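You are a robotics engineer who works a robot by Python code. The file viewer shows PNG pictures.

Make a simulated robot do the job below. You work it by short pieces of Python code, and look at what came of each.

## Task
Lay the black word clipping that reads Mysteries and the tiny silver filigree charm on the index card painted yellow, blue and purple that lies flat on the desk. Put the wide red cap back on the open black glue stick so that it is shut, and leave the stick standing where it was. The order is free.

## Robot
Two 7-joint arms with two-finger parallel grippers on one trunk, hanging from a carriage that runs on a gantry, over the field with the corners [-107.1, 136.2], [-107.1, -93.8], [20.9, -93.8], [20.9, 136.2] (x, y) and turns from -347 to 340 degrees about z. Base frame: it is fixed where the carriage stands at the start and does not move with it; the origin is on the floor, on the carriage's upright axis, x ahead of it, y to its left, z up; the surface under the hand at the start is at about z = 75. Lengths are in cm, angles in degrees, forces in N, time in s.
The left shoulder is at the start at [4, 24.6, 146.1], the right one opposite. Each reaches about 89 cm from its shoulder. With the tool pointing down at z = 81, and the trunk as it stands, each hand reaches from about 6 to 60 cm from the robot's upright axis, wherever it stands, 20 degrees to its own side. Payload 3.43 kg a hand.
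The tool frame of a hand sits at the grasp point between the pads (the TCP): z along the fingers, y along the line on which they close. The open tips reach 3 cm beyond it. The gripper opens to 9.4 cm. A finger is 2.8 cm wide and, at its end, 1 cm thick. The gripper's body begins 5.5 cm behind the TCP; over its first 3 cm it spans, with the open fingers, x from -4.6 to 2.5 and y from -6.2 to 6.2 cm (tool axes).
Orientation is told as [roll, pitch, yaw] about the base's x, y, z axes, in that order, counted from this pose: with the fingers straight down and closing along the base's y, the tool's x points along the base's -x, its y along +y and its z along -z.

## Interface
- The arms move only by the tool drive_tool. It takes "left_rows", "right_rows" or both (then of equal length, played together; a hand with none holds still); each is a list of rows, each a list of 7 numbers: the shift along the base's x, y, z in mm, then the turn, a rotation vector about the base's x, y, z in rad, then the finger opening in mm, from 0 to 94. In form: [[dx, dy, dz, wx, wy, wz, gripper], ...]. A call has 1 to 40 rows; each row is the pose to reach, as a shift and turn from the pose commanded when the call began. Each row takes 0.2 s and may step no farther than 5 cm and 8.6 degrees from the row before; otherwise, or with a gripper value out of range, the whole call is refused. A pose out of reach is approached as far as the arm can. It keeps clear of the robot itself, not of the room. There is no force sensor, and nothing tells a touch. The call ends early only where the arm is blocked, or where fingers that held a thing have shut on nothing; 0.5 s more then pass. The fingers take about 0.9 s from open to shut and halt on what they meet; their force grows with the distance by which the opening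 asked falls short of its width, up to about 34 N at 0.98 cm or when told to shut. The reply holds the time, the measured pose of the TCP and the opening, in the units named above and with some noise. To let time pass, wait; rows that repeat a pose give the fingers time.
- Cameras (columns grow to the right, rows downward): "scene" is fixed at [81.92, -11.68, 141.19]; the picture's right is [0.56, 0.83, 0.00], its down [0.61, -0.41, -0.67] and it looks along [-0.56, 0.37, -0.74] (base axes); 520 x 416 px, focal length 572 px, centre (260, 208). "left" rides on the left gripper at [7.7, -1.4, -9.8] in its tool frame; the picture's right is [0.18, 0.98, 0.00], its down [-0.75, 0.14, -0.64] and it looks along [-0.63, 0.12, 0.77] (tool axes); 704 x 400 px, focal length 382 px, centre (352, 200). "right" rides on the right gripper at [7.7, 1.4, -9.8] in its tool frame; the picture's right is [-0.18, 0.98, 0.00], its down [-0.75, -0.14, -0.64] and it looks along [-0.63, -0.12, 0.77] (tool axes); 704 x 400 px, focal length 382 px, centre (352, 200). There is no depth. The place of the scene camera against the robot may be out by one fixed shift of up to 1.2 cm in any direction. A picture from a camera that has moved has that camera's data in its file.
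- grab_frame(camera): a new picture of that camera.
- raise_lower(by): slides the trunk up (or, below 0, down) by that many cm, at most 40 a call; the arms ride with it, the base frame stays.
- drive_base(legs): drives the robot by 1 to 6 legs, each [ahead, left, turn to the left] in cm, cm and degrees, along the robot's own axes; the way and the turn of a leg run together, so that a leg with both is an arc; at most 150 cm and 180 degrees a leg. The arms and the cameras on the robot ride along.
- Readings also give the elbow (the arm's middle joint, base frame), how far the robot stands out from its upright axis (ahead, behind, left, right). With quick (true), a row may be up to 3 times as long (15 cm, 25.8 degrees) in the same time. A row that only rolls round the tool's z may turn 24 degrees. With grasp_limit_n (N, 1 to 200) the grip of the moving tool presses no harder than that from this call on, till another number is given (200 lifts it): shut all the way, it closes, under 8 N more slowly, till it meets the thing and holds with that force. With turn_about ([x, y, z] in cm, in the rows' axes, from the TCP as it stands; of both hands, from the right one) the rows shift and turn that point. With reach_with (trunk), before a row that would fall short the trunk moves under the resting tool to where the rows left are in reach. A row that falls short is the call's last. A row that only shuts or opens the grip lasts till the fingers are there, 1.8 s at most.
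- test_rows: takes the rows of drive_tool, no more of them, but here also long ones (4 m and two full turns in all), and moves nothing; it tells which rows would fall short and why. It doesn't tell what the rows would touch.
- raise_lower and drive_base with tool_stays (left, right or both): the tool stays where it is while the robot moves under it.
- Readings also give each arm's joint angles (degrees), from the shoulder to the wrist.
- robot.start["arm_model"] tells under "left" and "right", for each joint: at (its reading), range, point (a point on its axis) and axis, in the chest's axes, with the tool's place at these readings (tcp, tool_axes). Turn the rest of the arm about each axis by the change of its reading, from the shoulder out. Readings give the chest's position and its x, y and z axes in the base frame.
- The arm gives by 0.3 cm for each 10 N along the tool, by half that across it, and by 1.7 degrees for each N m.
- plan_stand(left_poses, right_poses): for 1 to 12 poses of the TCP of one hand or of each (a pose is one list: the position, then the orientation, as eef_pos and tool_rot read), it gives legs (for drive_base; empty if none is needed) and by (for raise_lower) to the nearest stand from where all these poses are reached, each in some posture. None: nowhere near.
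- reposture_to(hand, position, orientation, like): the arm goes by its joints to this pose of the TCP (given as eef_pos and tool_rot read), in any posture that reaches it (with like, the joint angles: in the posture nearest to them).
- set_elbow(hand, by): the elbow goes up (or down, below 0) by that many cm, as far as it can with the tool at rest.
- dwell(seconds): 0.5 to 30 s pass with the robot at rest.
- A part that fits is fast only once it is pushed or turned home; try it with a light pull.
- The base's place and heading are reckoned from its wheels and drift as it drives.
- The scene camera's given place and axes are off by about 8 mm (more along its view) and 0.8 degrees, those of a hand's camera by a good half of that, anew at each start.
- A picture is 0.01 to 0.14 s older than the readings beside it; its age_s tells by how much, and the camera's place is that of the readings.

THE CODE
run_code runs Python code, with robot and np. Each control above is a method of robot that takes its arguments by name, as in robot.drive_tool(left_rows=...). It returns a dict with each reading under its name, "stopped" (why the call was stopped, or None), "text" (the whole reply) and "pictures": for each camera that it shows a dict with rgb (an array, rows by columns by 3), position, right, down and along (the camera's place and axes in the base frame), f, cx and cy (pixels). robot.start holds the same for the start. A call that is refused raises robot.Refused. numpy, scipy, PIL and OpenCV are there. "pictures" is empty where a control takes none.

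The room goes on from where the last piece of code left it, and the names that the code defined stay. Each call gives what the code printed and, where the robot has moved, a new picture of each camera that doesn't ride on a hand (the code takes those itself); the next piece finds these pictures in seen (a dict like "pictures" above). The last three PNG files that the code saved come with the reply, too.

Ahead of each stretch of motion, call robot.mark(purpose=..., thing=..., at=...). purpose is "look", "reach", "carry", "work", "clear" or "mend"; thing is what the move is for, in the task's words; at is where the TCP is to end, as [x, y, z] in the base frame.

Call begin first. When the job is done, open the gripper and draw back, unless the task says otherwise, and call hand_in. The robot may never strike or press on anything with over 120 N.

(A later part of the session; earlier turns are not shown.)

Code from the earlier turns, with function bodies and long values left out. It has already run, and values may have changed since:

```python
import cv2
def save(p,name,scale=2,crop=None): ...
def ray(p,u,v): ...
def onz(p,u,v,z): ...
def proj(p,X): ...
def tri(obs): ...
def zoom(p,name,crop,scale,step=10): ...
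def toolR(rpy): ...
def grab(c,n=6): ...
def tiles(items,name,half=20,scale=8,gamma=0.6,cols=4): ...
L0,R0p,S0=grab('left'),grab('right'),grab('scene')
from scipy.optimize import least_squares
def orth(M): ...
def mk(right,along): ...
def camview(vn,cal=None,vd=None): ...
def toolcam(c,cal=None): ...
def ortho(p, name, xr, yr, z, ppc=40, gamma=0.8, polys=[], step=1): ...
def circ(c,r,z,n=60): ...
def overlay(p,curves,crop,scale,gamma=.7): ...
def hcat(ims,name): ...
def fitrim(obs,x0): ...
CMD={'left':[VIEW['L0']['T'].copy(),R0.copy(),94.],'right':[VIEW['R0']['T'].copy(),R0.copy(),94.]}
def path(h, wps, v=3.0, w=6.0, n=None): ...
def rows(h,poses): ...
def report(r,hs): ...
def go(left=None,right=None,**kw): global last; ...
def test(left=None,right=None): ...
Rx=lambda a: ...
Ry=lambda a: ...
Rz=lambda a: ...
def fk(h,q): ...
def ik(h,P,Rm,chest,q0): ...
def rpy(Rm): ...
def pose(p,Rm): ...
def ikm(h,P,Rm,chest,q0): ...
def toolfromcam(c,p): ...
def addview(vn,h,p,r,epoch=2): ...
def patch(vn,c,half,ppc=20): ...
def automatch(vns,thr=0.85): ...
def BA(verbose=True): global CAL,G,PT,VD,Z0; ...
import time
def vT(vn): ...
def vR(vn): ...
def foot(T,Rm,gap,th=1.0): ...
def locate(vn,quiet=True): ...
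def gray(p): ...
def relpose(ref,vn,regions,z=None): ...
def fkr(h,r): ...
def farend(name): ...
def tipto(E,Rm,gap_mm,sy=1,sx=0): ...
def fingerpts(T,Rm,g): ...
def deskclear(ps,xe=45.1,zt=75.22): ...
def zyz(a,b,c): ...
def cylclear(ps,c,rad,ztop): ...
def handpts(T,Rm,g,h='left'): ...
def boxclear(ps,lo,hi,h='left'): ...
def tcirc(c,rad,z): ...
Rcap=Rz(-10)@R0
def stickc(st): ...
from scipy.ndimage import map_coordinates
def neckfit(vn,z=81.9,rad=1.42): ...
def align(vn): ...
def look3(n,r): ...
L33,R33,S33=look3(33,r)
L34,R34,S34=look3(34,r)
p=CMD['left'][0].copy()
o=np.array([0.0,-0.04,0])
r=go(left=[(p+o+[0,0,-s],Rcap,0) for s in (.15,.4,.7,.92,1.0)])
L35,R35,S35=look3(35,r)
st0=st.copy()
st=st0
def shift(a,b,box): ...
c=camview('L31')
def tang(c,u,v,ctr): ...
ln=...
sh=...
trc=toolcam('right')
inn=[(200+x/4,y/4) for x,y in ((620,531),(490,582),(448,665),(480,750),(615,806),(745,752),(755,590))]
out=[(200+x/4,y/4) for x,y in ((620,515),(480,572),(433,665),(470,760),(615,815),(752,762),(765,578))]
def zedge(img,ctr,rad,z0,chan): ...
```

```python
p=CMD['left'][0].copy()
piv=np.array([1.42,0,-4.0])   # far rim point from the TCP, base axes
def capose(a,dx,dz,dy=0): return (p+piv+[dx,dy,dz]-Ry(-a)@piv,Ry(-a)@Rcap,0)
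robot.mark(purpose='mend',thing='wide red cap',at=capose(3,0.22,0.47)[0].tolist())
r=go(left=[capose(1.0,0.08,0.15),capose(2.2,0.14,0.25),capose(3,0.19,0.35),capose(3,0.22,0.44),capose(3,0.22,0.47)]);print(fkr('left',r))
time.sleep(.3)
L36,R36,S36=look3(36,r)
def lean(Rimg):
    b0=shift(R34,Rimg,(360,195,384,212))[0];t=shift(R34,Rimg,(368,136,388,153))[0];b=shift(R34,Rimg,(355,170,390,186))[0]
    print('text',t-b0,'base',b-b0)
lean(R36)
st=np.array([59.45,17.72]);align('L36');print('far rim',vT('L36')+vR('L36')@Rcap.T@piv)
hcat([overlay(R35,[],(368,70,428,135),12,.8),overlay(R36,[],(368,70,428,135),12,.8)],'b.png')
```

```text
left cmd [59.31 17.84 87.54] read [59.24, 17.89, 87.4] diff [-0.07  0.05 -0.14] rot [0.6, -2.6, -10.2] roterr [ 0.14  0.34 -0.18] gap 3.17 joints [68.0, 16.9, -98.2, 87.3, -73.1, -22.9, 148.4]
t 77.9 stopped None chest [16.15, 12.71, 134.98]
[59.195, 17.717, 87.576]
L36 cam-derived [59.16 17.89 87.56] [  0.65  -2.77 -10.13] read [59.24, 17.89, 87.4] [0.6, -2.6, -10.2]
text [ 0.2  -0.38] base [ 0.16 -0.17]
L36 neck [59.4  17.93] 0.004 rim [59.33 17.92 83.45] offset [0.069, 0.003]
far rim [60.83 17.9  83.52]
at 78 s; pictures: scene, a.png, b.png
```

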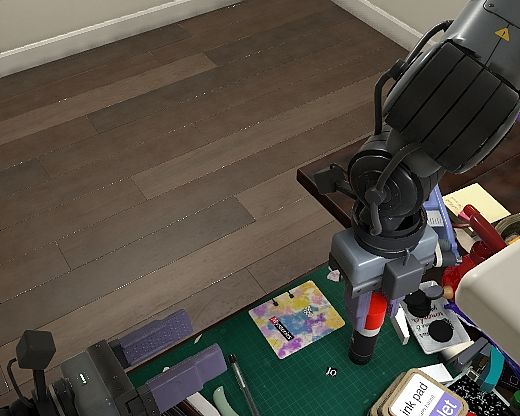

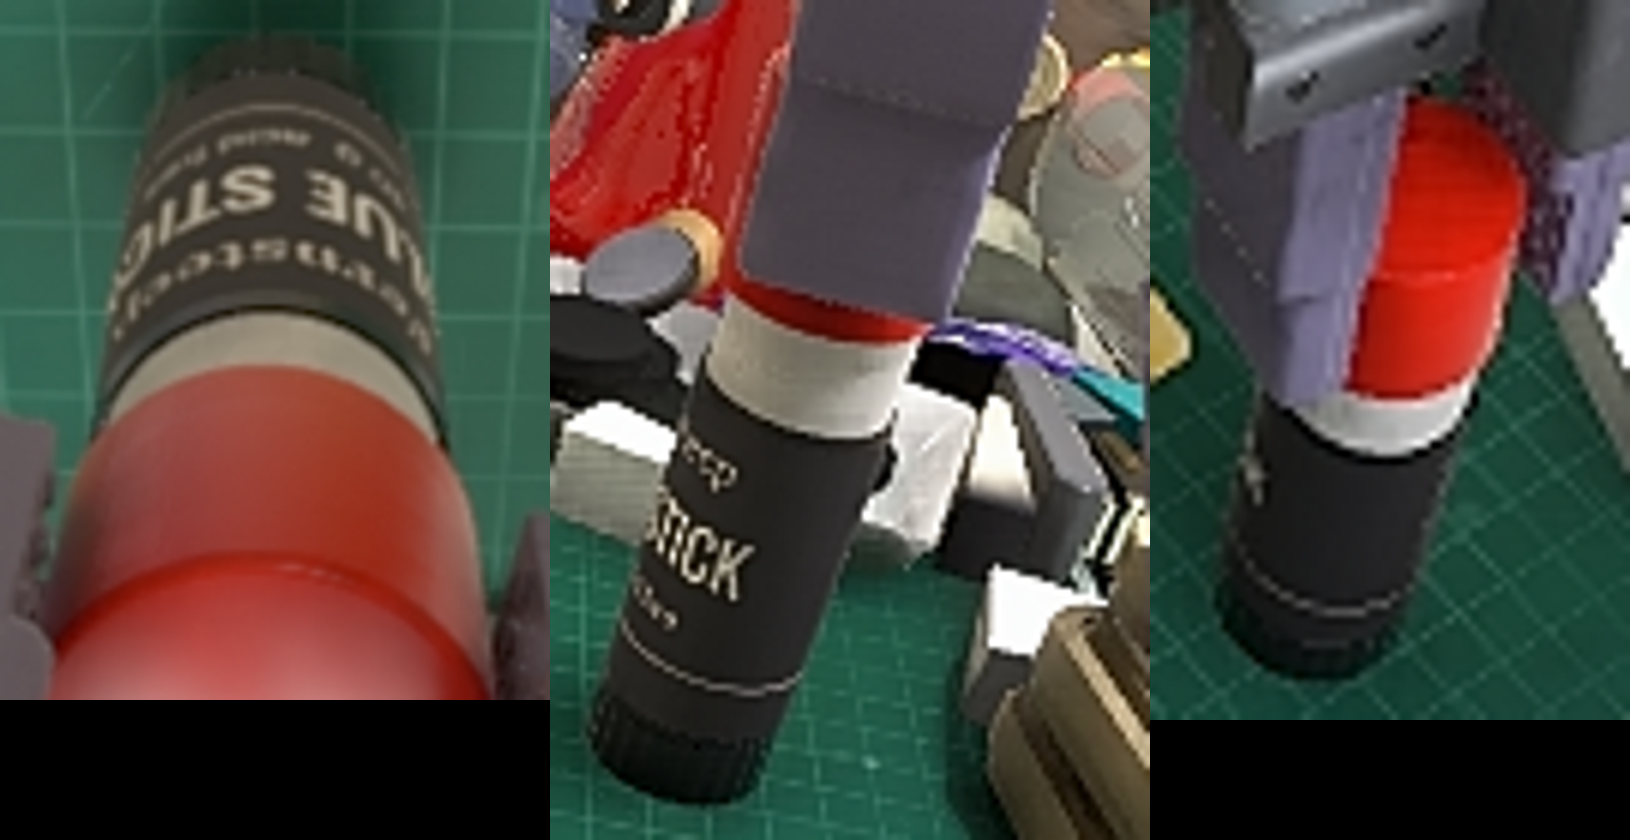

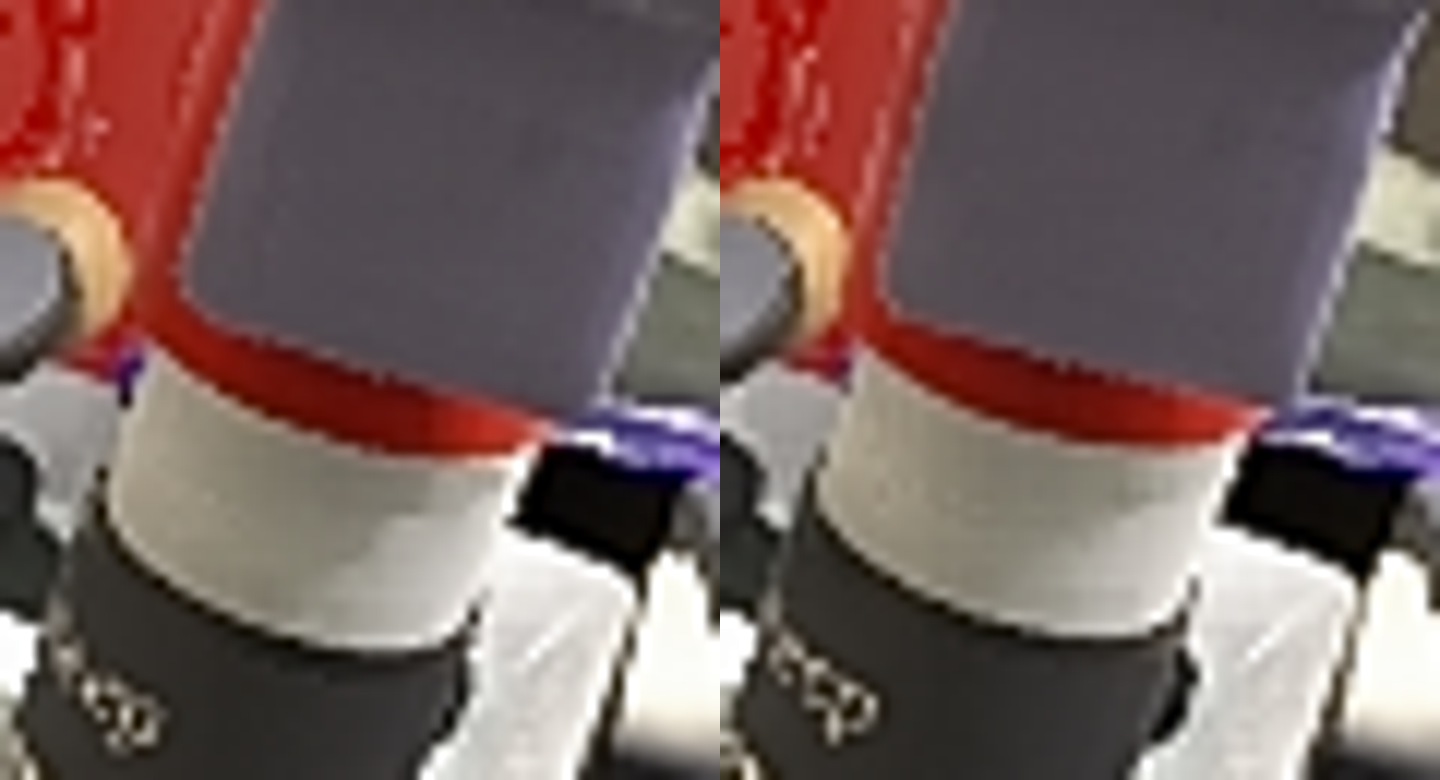

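```python
REGM=[(100,5,305,75),(185,75,240,125),(382,5,430,95)]
for v,s_ in (('L31',[59.3,17.7]),('L34',[59.3,17.7]),('L35',[59.5,17.7]),('L36',[59.35,17.85])):
    relpose('L33',v,REGM);st=np.array(s_);align(v)
r=go(left=[capose(3,0.33,0.47,-0.06),capose(3,0.44,0.47,-0.12),capose(3,0.46,0.47,-0.13)]);print(fkr('left',r))
time.sleep(.3)
L37,R37,S37=look3(37,r);relpose('L33','L37',REGM);lean(R37)
st=np.array([59.5,17.72]);align('L37');print('far rim',vT('L37')+vR('L37')@Rcap.T@piv)
hcat([overlay(R36,[],(368,70,428,135),12,.8),overlay(R37,[],(368,70,428,135),12,.8)],'b.png')
```

```text
L31 n 110 T [59.242, 17.599, 89.355] rpy [ 0.13  0.07 -9.67] med 0.09419836703294493
L31 neck [59.26 17.67] 0.003 rim [59.16 17.63 85.36] offset [0.094, 0.039]
L34 n 110 T [59.244, 17.753, 88.214] rpy [ 0.06 -0.   -9.68] med 0.048171201786630036
L34 neck [59.24 17.68] 0.004 rim [59.17 17.78 84.21] offset [0.074, -0.105]
L35 n 110 T [59.369, 17.597, 87.482] rpy [ 0.1  -0.35 -9.73] med 0.08745290125379768
L35 neck [59.39 17.62] 0.005 rim [59.32 17.62 83.48] offset [0.077, -0.0]
L36 n 110 T [59.142, 17.7, 87.473] rpy [  0.52  -2.62 -10.21] med 0.09806645294244731
L36 neck [59.33 17.73] 0.003 rim [59.25 17.73 83.47] offset [0.08, 0.004]
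left cmd [59.55 17.71 87.54] read [59.51, 17.78, 87.3] diff [-0.04  0.07 -0.24] rot [0.6, -2.6, -10.2] roterr [ 0.14  0.34 -0.18] gap 3.17 joints [68.0, 16.5, -98.1, 86.3, -72.9, -22.7, 147.9]
t 78.9 stopped None chest [16.15, 12.72, 134.99]
[59.573, 17.564, 87.508]
L37 cam-derived [59.53 17.55 87.4 ] [  0.54  -2.62 -10.09] read [59.51, 17.78, 87.3] [0.6, -2.6, -10.2]
L37 n 110 T [59.441, 17.508, 87.495] rpy [  0.59  -2.68 -10.13] med 0.13764697327329145
Traceback (most recent call last):
  File "code60", line 7, in <module>
    L37,R37,S37=look3(37,r);relpose('L33','L37',REGM);lean(R37)
                                                      ~~~~^^^^^
  File "code59", line 10, in lean
    b0=shift(R34,Rimg,(360,195,384,212))[0];t=shift(R34,Rimg,(368,136,388,153))[0];b=shift(R34,Rimg,(355,170,390,186))[0]
                                              ~~~~~^^^^^^^^^^^^^^^^^^^^^^^^^^^^
  File "code57", line 6, in shift
    cc,W=cv2.findTransformECC(A_,B_,W,cv2.MOTION_TRANSLATION,(3,100,1e-6),None,1);return np.round(W[:,2]-box[:2],2),round(cc,2)
         ~~~~~~~~~~~~~~~~~~~~^^^^^^^^^^^^^^^^^^^^^^^^^^^^^^^^^^^^^^^^^^^^^^^^^^^^
cv2.error: OpenCV(4.12.0) /io/opencv/modules/video/src/ecc.cpp:589: error: (-7:Iterations do not converge) The algorithm stopped before its convergence. The correlation is going to be minimized. Images may be uncorrelated or non-overlapped in function 'findTransformECC'
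at 79 s; pictures: scene, a.png
```

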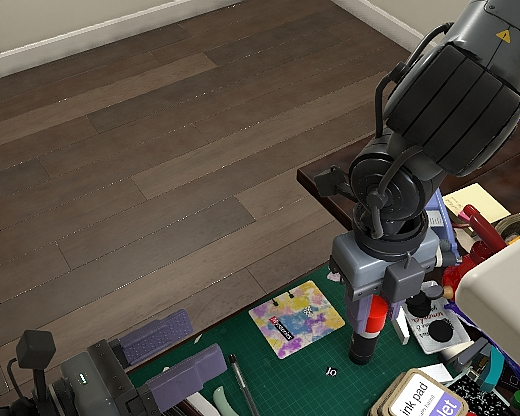

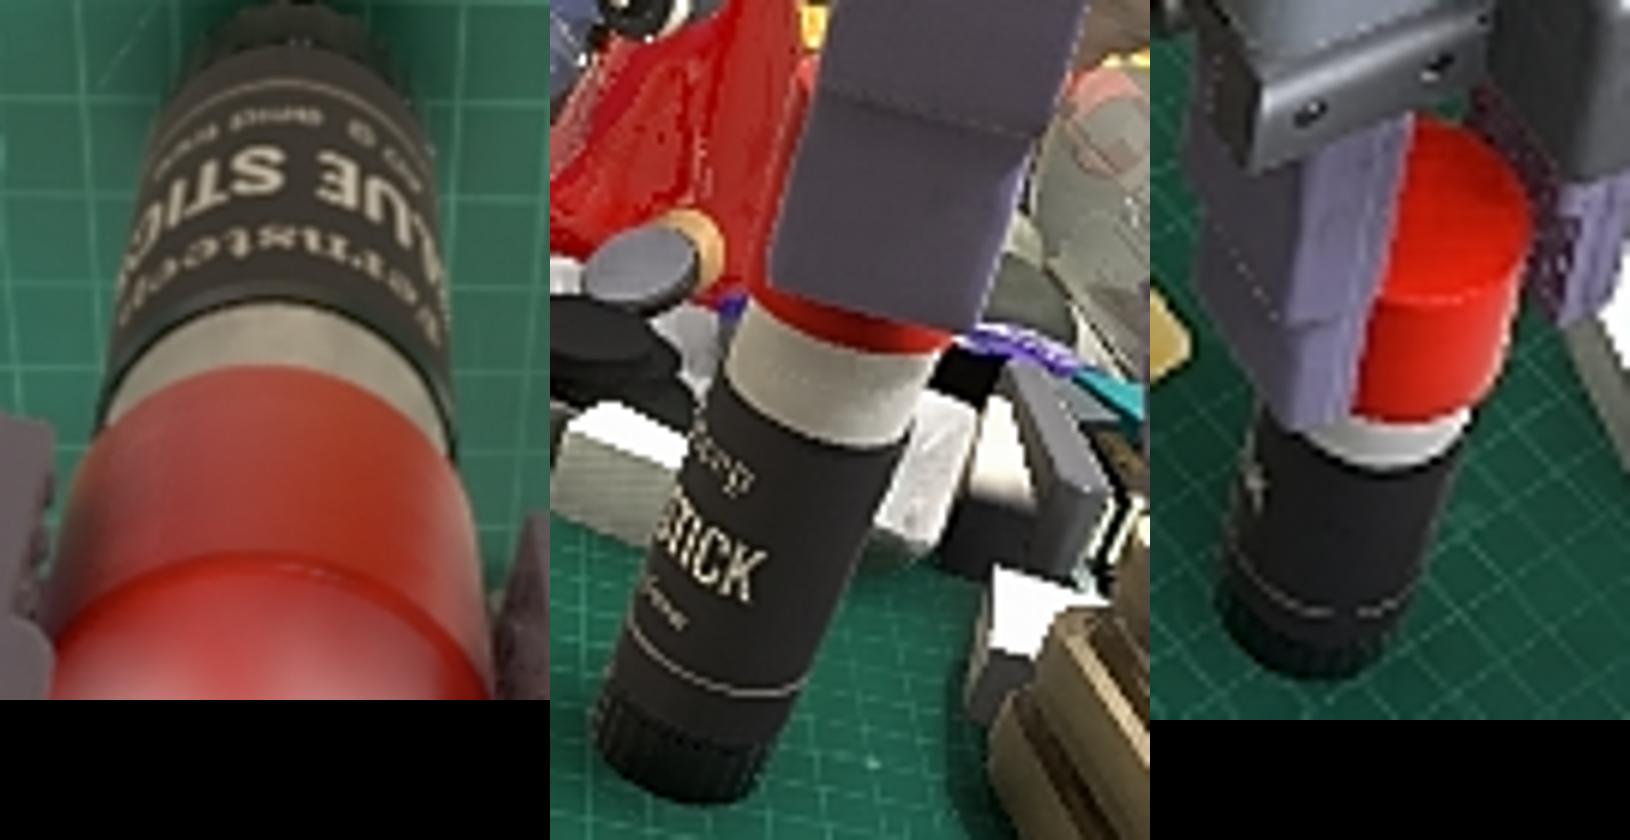

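```python
st=np.array([59.5,17.6]);align('L37');print('far rim',vT('L37')+vR('L37')@Rcap.T@piv)
hcat([overlay(R36,[],(368,70,428,135),12,.8),overlay(R37,[],(368,70,428,135),12,.8)],'b.png')
```

```text
L37 neck [59.57 17.57] 0.007 rim [59.56 17.54 83.5 ] offset [0.013, 0.032]
far rim [61.05 17.51 83.57]
at 79 s; pictures: b.png
```

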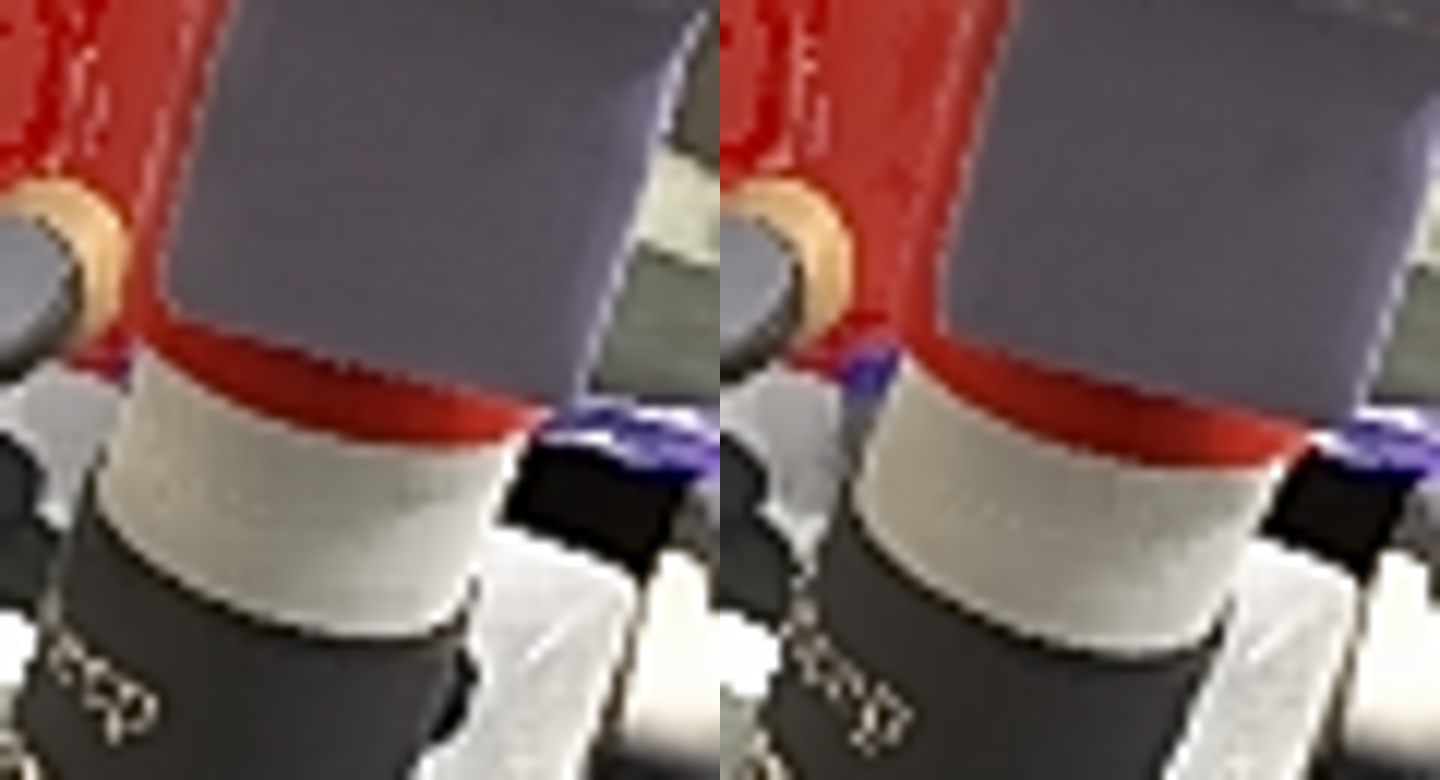

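```python
robot.mark(purpose='work',thing='wide red cap',at=[59.3,17.65,85.9])
r=go(left=[capose(2.8,0.46,0.36,-0.11),capose(2.4,0.45,0.2,-0.1),capose(2.0,0.42,0.08,-0.1),capose(1.9,0.41,0.04,-0.1)]);print(fkr('left',r))
time.sleep(.3)
L38,R38,S38=look3(38,r);relpose('L33','L38',REGM)
st=np.array([59.5,17.6]);align('L38');print('far rim',vT('L38')+vR('L38')@Rcap.T@piv)
```

```text
left cmd [59.57 17.74 87.14] read [59.52, 17.77, 86.97] diff [-0.05  0.03 -0.17] rot [0.2, -2.0, -10.2] roterr [-0.15 -0.1  -0.2 ] gap 3.17 joints [67.6, 16.3, -98.1, 85.2, -72.7, -22.0, 147.0]
t 79.8 stopped None chest [16.15, 12.71, 134.99]
[59.539, 17.629, 87.066]
L38 cam-derived [59.62 17.55 87.09] [  0.38  -2.08 -10.12] read [59.52, 17.77, 86.97] [0.2, -2.0, -10.2]
L38 n 110 T [59.531, 17.619, 87.109] rpy [  0.37  -2.   -10.1 ] med 0.12987708579224488
L38 neck [59.54 17.64] 0.006 rim [59.6  17.64 83.11] offset [-0.056, -0.006]
far rim [61.09 17.62 83.16]
at 80 s; pictures: scene, a.png
```

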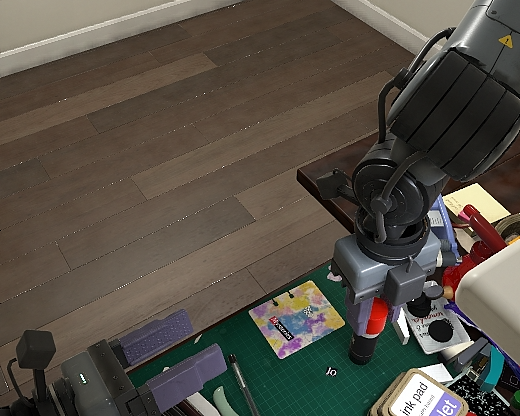

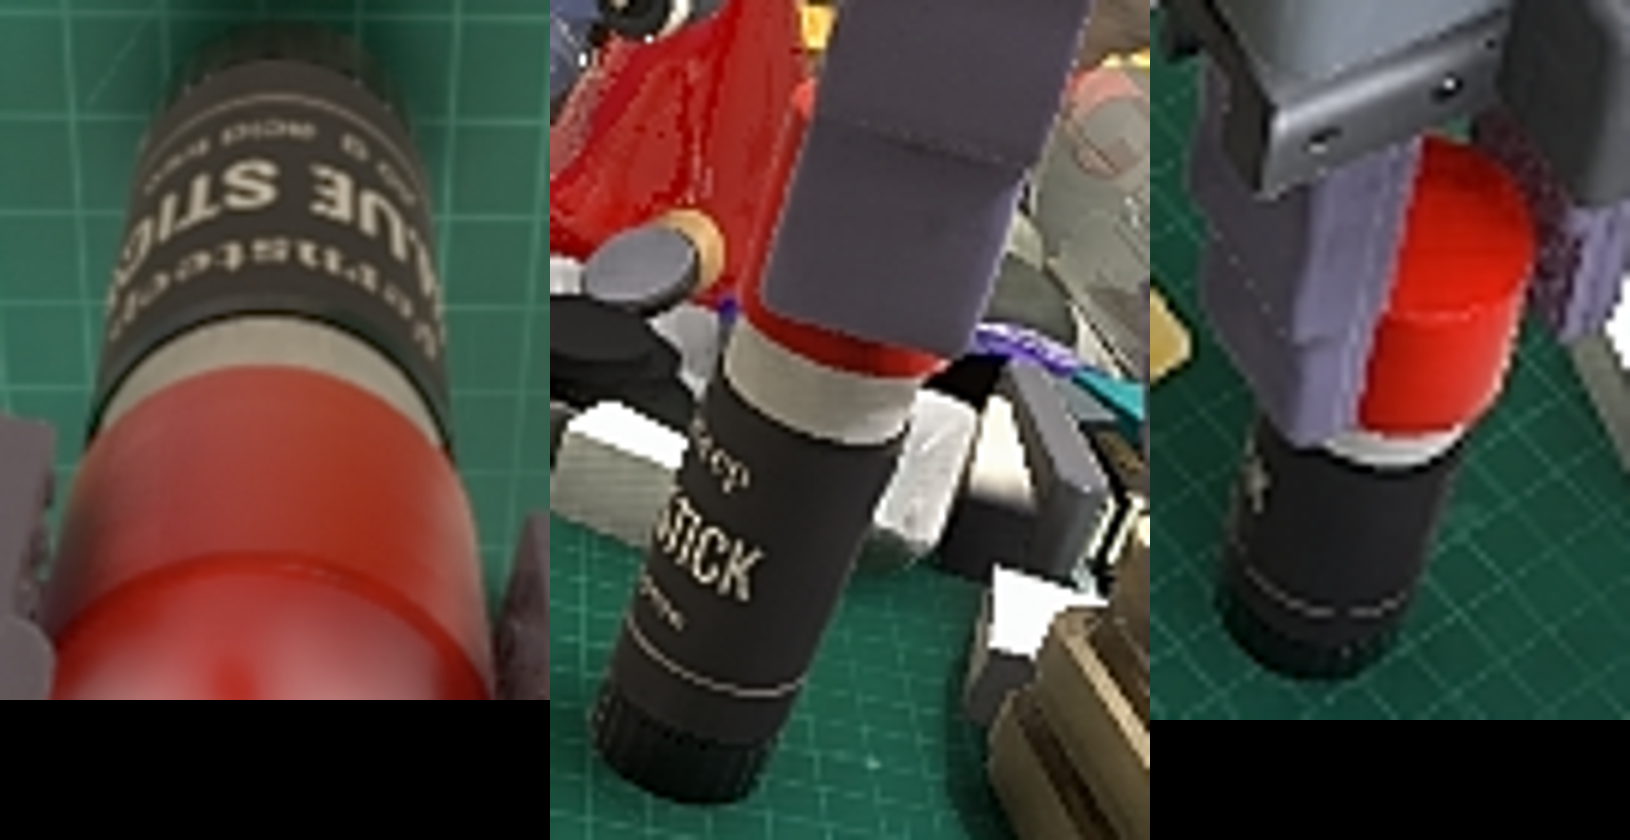

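```python
r=go(left=[capose(0.9,0.28,-0.02,-0.09),capose(0,0.13,-0.15,-0.08),capose(-0.2,0.09,-0.45,-0.08),capose(-0.2,0.08,-0.8,-0.08),capose(-0.2,0.08,-1.1,-0.08),capose(-0.2,0.07,-1.35,-0.08),capose(-0.2,0.06,-1.5,-0.08),capose(-0.2,0.06,-1.55,-0.08)]);print(fkr('left',r))
time.sleep(.3)
L39,R39,S39=look3(39,r);relpose('L33','L39',REGM)
print('rim',vT('L39')+vR('L39')@[0.08,0.01,4.0])
hcat([overlay(R34,[],(368,80,428,145),12,.8),overlay(R39,[],(368,80,428,145),12,.8)],'b.png')
```

```text
left cmd [59.37 17.76 85.6 ] read [59.47, 17.71, 85.94] diff [ 0.1  -0.05  0.34] rot [0.1, -0.1, -10.1] roterr [ 0.08 -0.32 -0.1 ] gap 3.17 joints [66.5, 15.4, -98.2, 82.4, -72.4, -20.6, 145.3]
t 81.7 stopped None chest [16.2, 12.73, 135.0]
[59.284, 17.61, 85.9]
L39 cam-derived [59.42 17.67 86.  ] [  0.16  -0.14 -10.11] read [59.47, 17.71, 85.94] [0.1, -0.1, -10.1]
L39 n 110 T [59.363, 17.63, 85.935] rpy [  0.03  -0.05 -10.18] med 0.17779739897878244
rim [59.29 17.65 81.93]
at 82 s; pictures: scene, a.png, b.png
```

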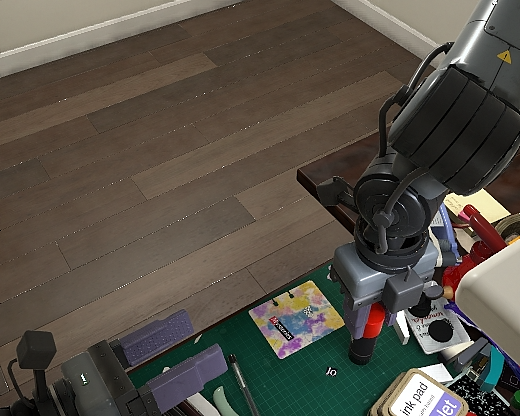

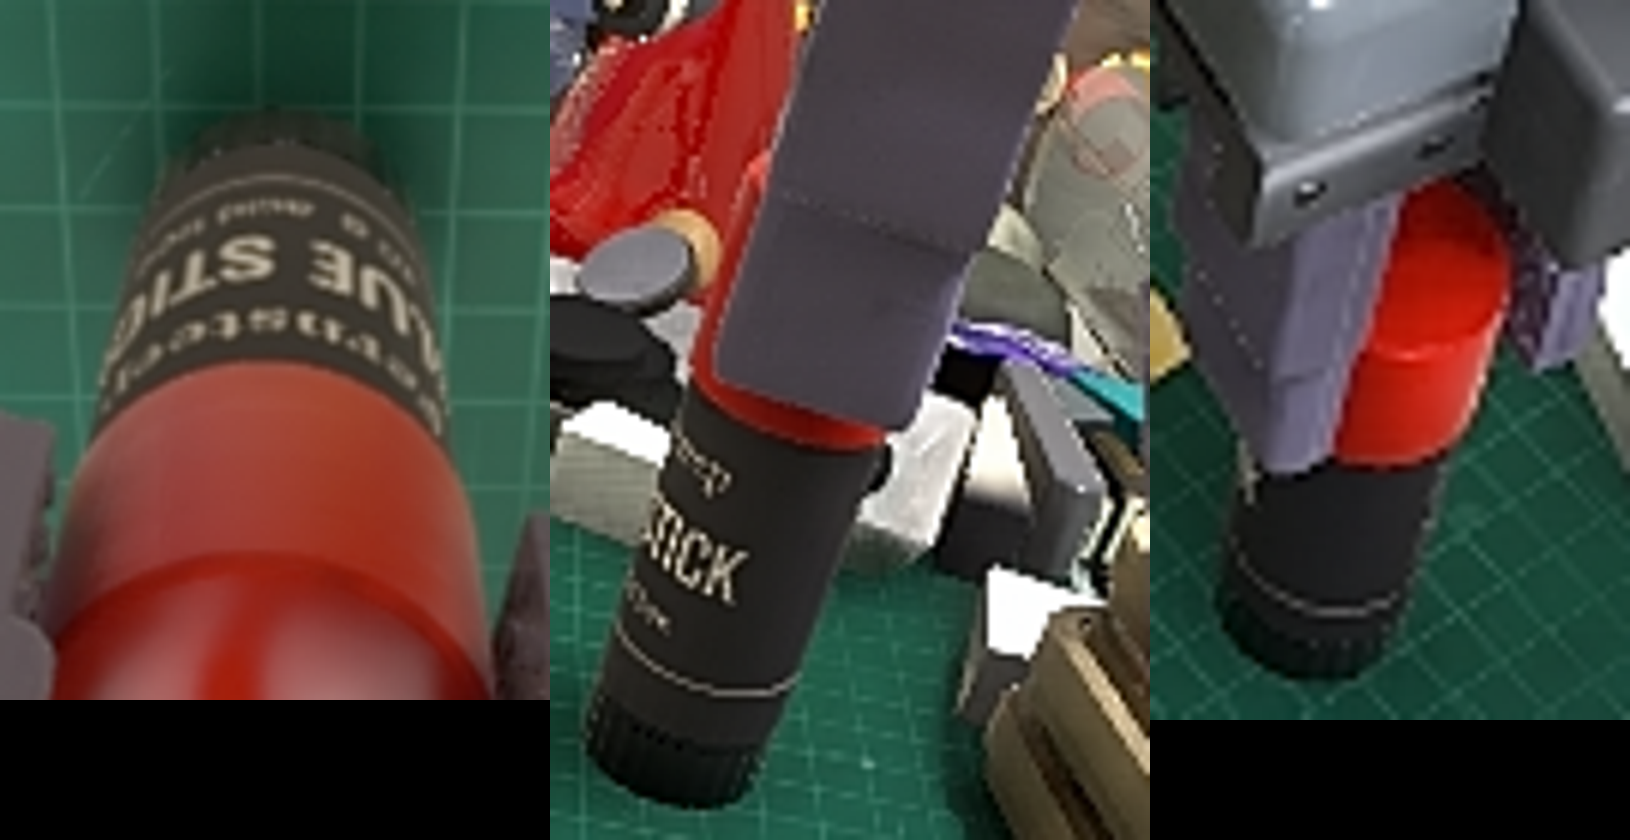

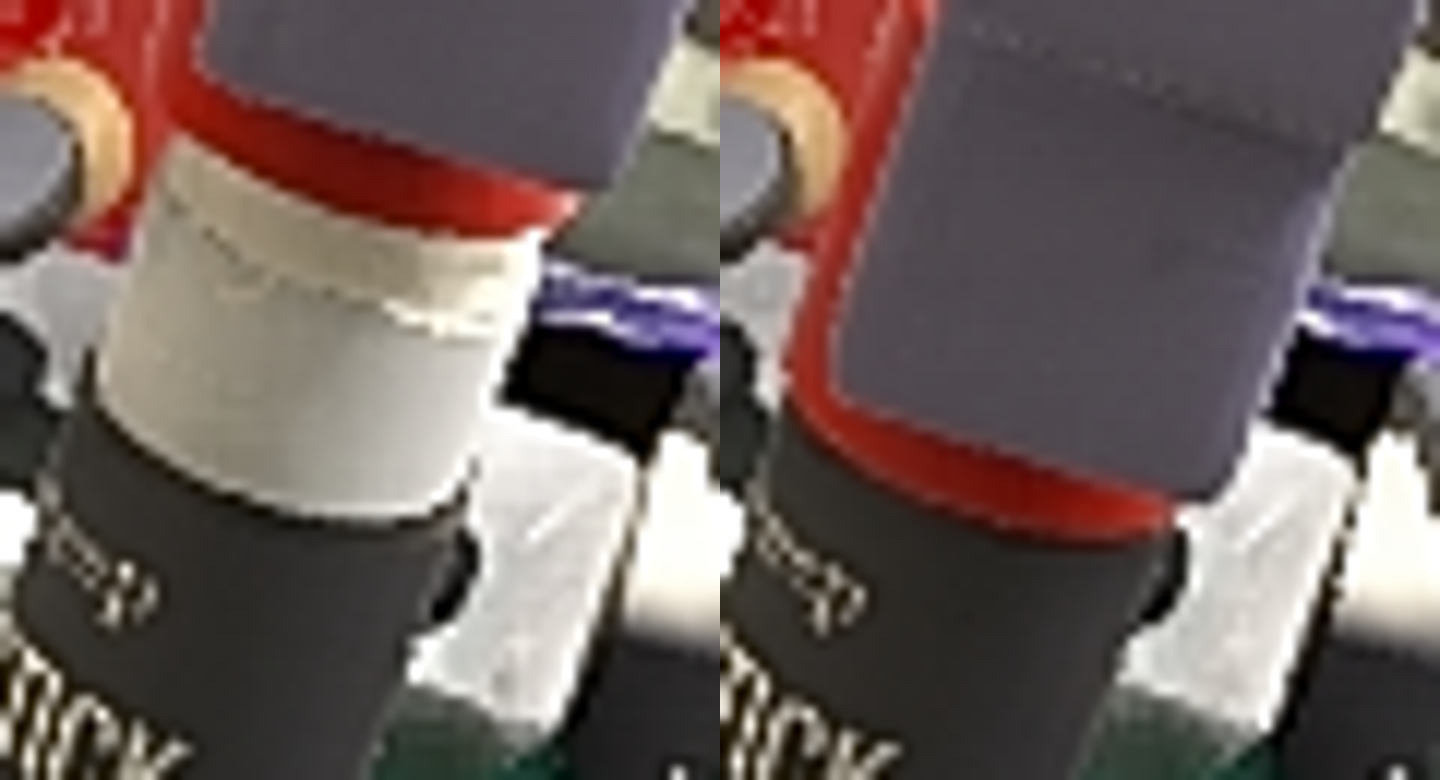

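```python
r=go(left=[capose(-0.2,0.04,-1.75,-0.08),capose(-0.2,0.03,-1.9,-0.08)]);print(fkr('left',r))
Lp=grab('left');addview('Lp','left',Lp,r);relpose('L39','Lp',REGM)
r=go(left=[capose(-0.2,0.06,-1.55,-0.08),capose(-0.2,0.08,-1.15,-0.08),capose(-0.2,0.08,-0.8,-0.08),capose(-0.2,0.08,-0.62,-0.08)]);print(fkr('left',r))
time.sleep(.5)
L40,R40,S40=look3(40,r);relpose('L39','L40',REGM)
print('stick text in hand camera',shift(L39,L40,(322,44,372,70)),shift(L39,Lp,(322,44,372,70)))
hcat([overlay(R39,[],(345,90,425,195),8,.8),overlay(R40,[],(345,90,425,195),8,.8)],'b.png')
```

```text
left cmd [59.34 17.76 85.25] read [59.52, 17.69, 85.93] diff [ 0.18 -0.07  0.68] rot [0.2, 0.0, -10.1] roterr [ 0.2  -0.23 -0.1 ] gap 3.17 joints [66.5, 15.2, -98.2, 82.0, -72.6, -20.4, 145.2]
t 82.3 stopped None chest [16.15, 12.75, 135.16]
[59.317, 17.63, 85.859]
Lp cam-derived [59.36 17.72 86.06] [  0.29   0.07 -10.06] read [59.52, 17.69, 85.93] [0.2, 0.0, -10.1]
Lp n 83 T [59.395, 17.6, 85.92] rpy [  0.12   0.08 -10.2 ] med 0.027201465729731922
left cmd [59.39 17.76 86.53] read [59.28, 17.69, 86.45] diff [-0.11 -0.07 -0.08] rot [0.1, 0.1, -10.1] roterr [ 0.12 -0.12 -0.1 ] gap 3.17 joints [66.9, 15.6, -97.6, 83.0, -73.4, -20.3, 145.8]
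t 83.4 stopped None chest [16.11, 12.7, 135.02]
[59.339, 17.635, 86.541]
L40 cam-derived [59.34 17.68 86.58] [ 0.03  0.16 -9.99] read [59.28, 17.69, 86.45] [0.1, 0.1, -10.1]
L40 n 83 T [59.336, 17.644, 86.486] rpy [  0.06   0.19 -10.15] med 0.061005890449408184
stick text in hand camera (array([-0.02, -0.12]), 1.0) (array([ 0.07, -0.1 ]), 1.0)
at 83 s; pictures: scene, a.png, b.png
```

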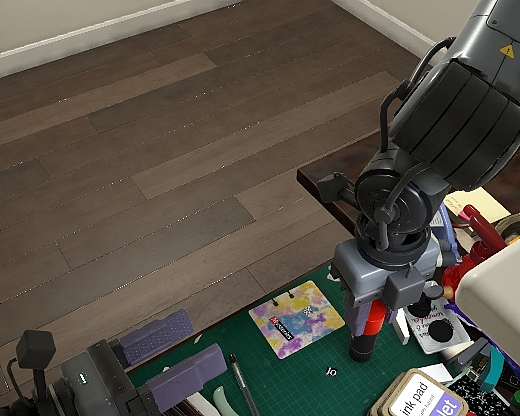

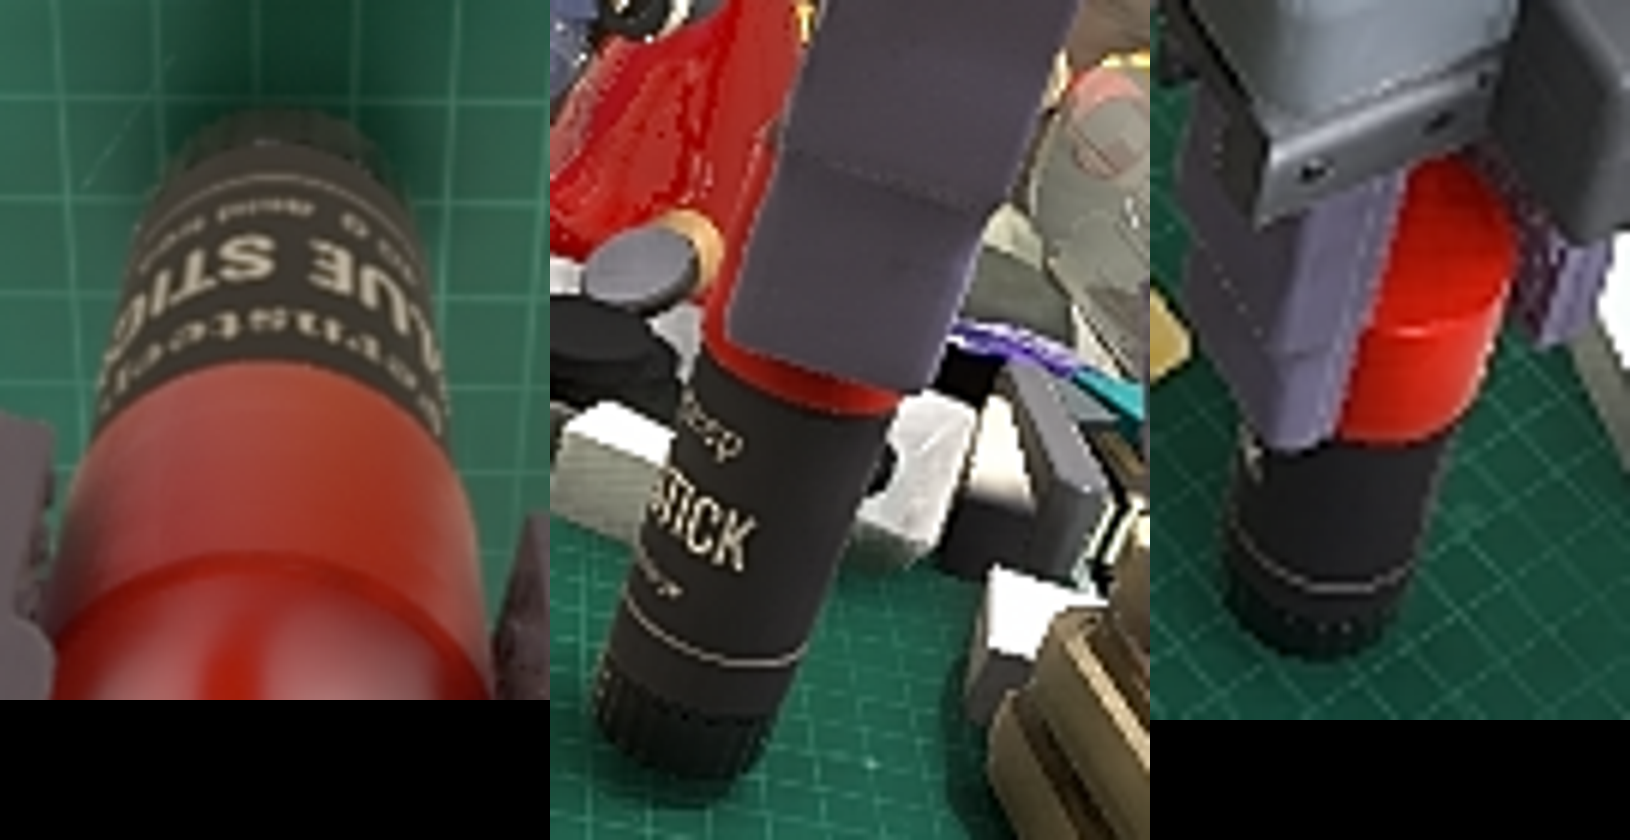

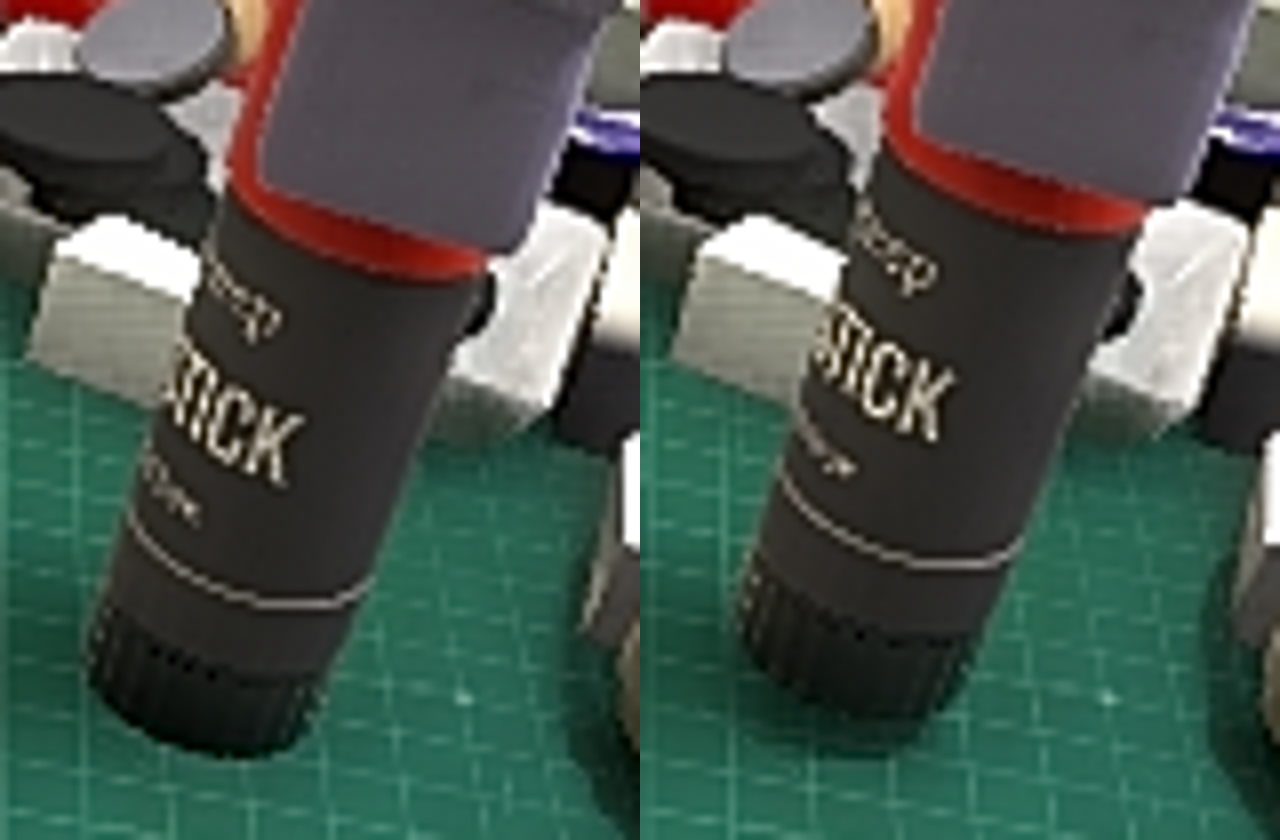

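```python
robot.mark(purpose='carry',thing='black glue stick',at=[59.35,17.65,85.93])
r=go(left=[capose(-0.2,0.08,-0.85,-0.08),capose(-0.2,0.08,-1.1,-0.08),capose(-0.2,0.08,-1.2,-0.08)]);print(fkr('left',r))
q,Rq,_=CMD['left']
robot.mark(purpose='clear',thing='black glue stick',at=[50,22,95])
CMD['left'][2]=65
ps=[(q,Rq,65)]+path('left',[(q+[0,0,4],Rq,70),([50,22,95],Rq,80)],v=2.0)
t=robot.test_rows(left_rows=rows('left',ps))['text'];print(t,cylclear(ps,np.array([59.28,17.7]),1.62,85.0))
assert 'every row' in t
r=go(left=ps)
time.sleep(.5)
L41,R41,S41=grab('left'),grab('right'),grab('scene')
save(R41,'a.png',2)
hcat([overlay(S0,[],(150,120,520,416),2.2,1),overlay(S41,[],(150,120,520,416),2.2,1)],'b.png')
save(L41,'c.png',2)
```

```text
left cmd [59.39 17.76 85.95] read [59.33, 17.76, 85.97] diff [-0.06  0.    0.02] rot [0.0, 0.1, -10.1] roterr [ 0.02 -0.1  -0.1 ] gap 3.17 joints [66.4, 15.5, -97.8, 82.3, -72.7, -20.5, 145.1]
t 84.5 stopped None chest [16.1, 12.69, 135.02]
[59.336, 17.657, 85.994]
every row is in reach [1.55 1.58 1.64 1.75 2.55 3.73 4.82 5.75 6.46 6.87 6.98 7.  ]
left cmd [50. 22. 95.] read [49.92, 22.23, 94.81] diff [-0.08  0.23 -0.19] rot [0.2, 0.1, -10.0] roterr [ 0.21 -0.14 -0.  ] gap 7.88 joints [83.2, 25.3, -109.3, 117.4, -73.0, -15.4, 170.8]
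t 87.9 stopped None chest [16.11, 12.71, 135.04]
at 88 s; pictures: scene, a.png, b.png, c.png
```

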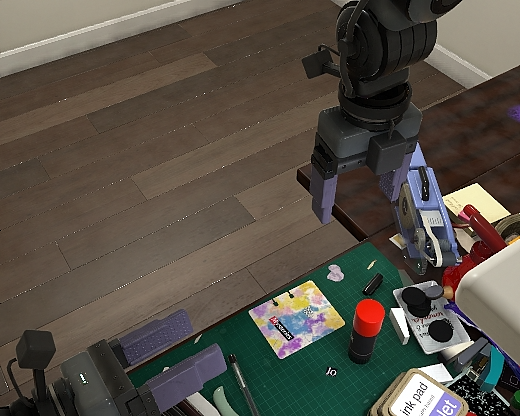

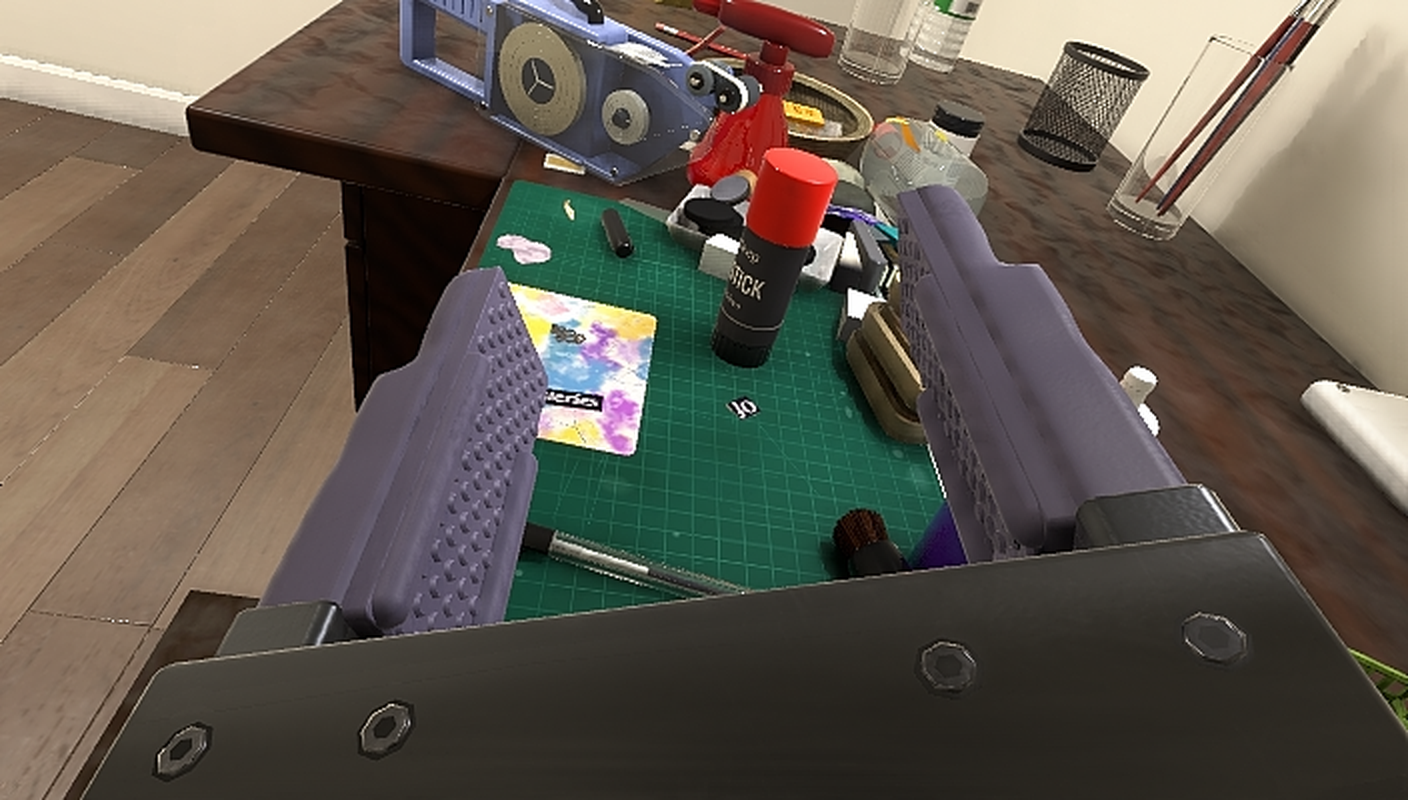

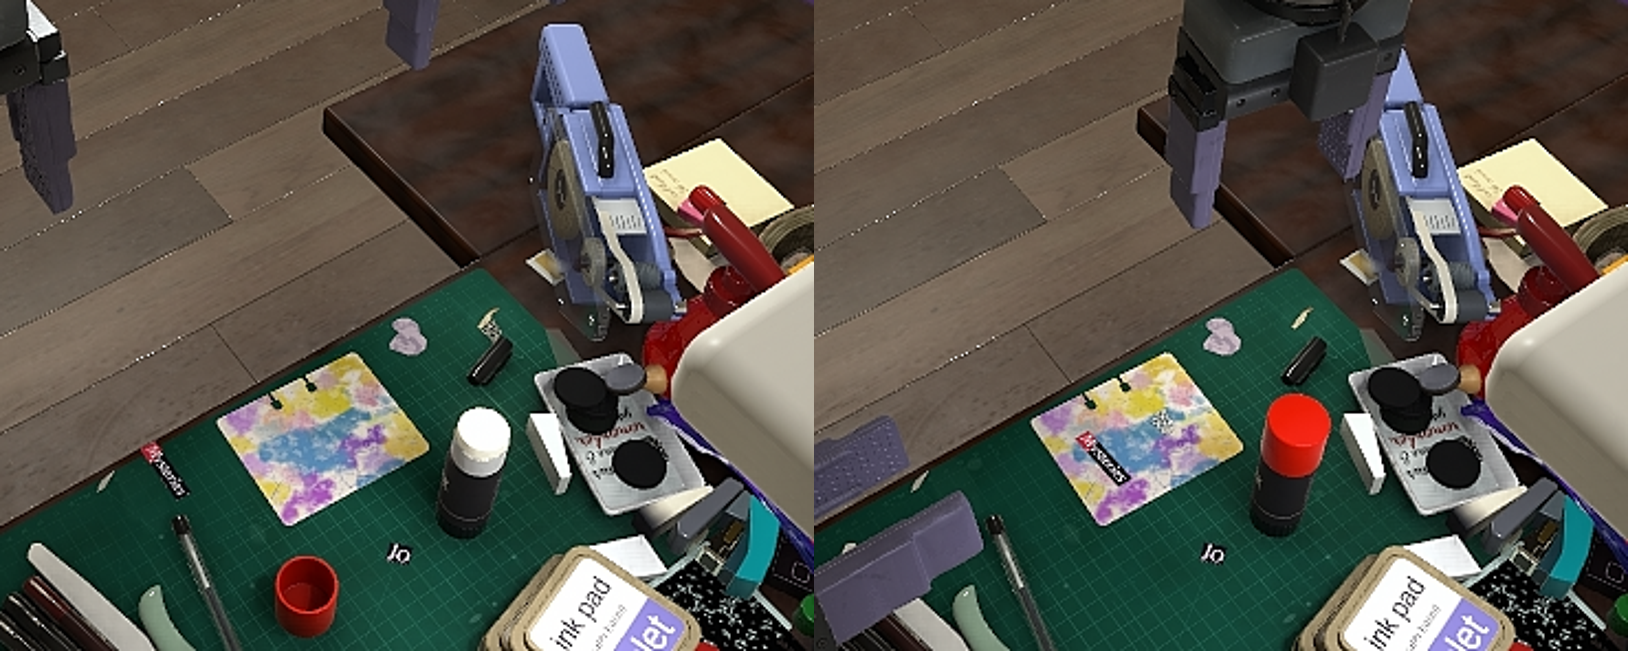

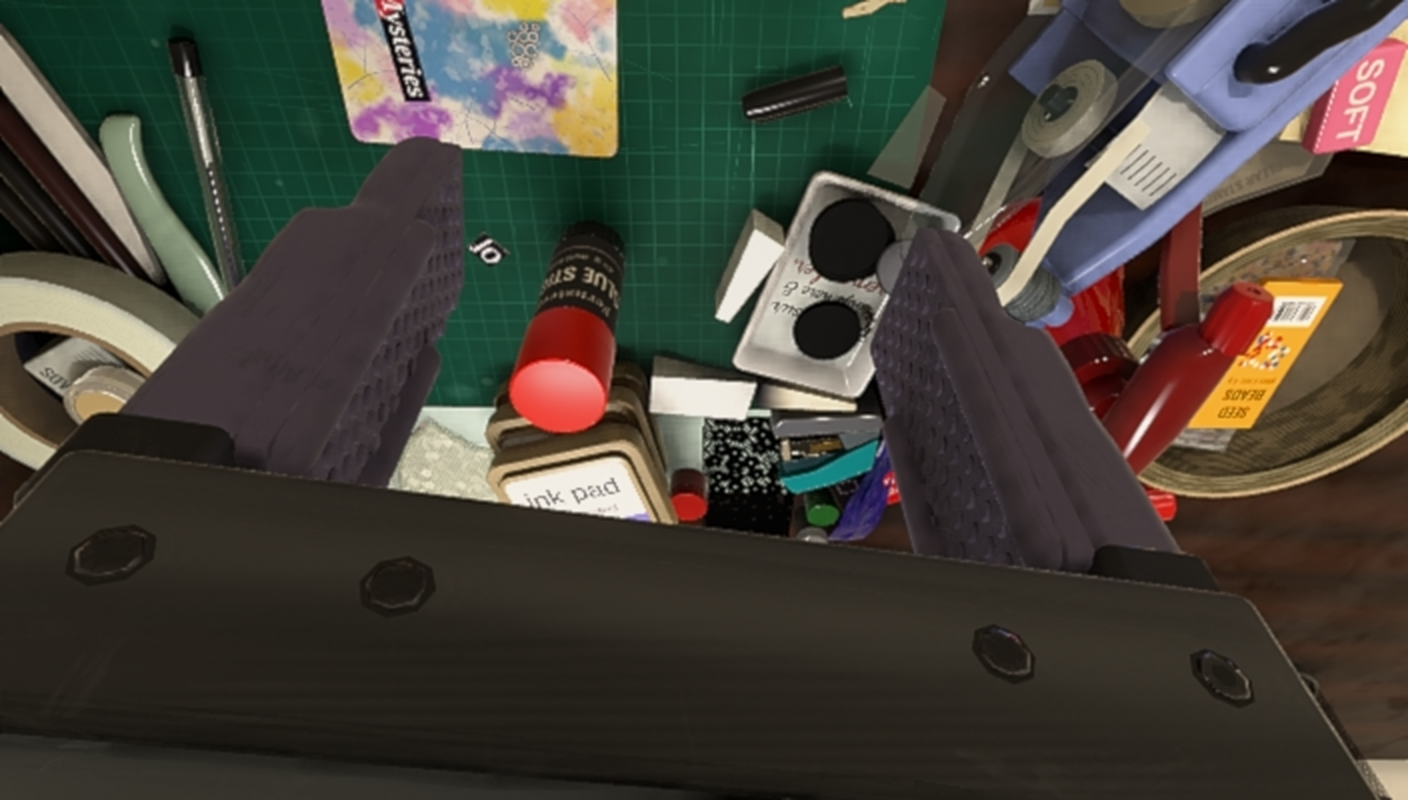

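Request:
hand_in()

```text
Handed in.
```

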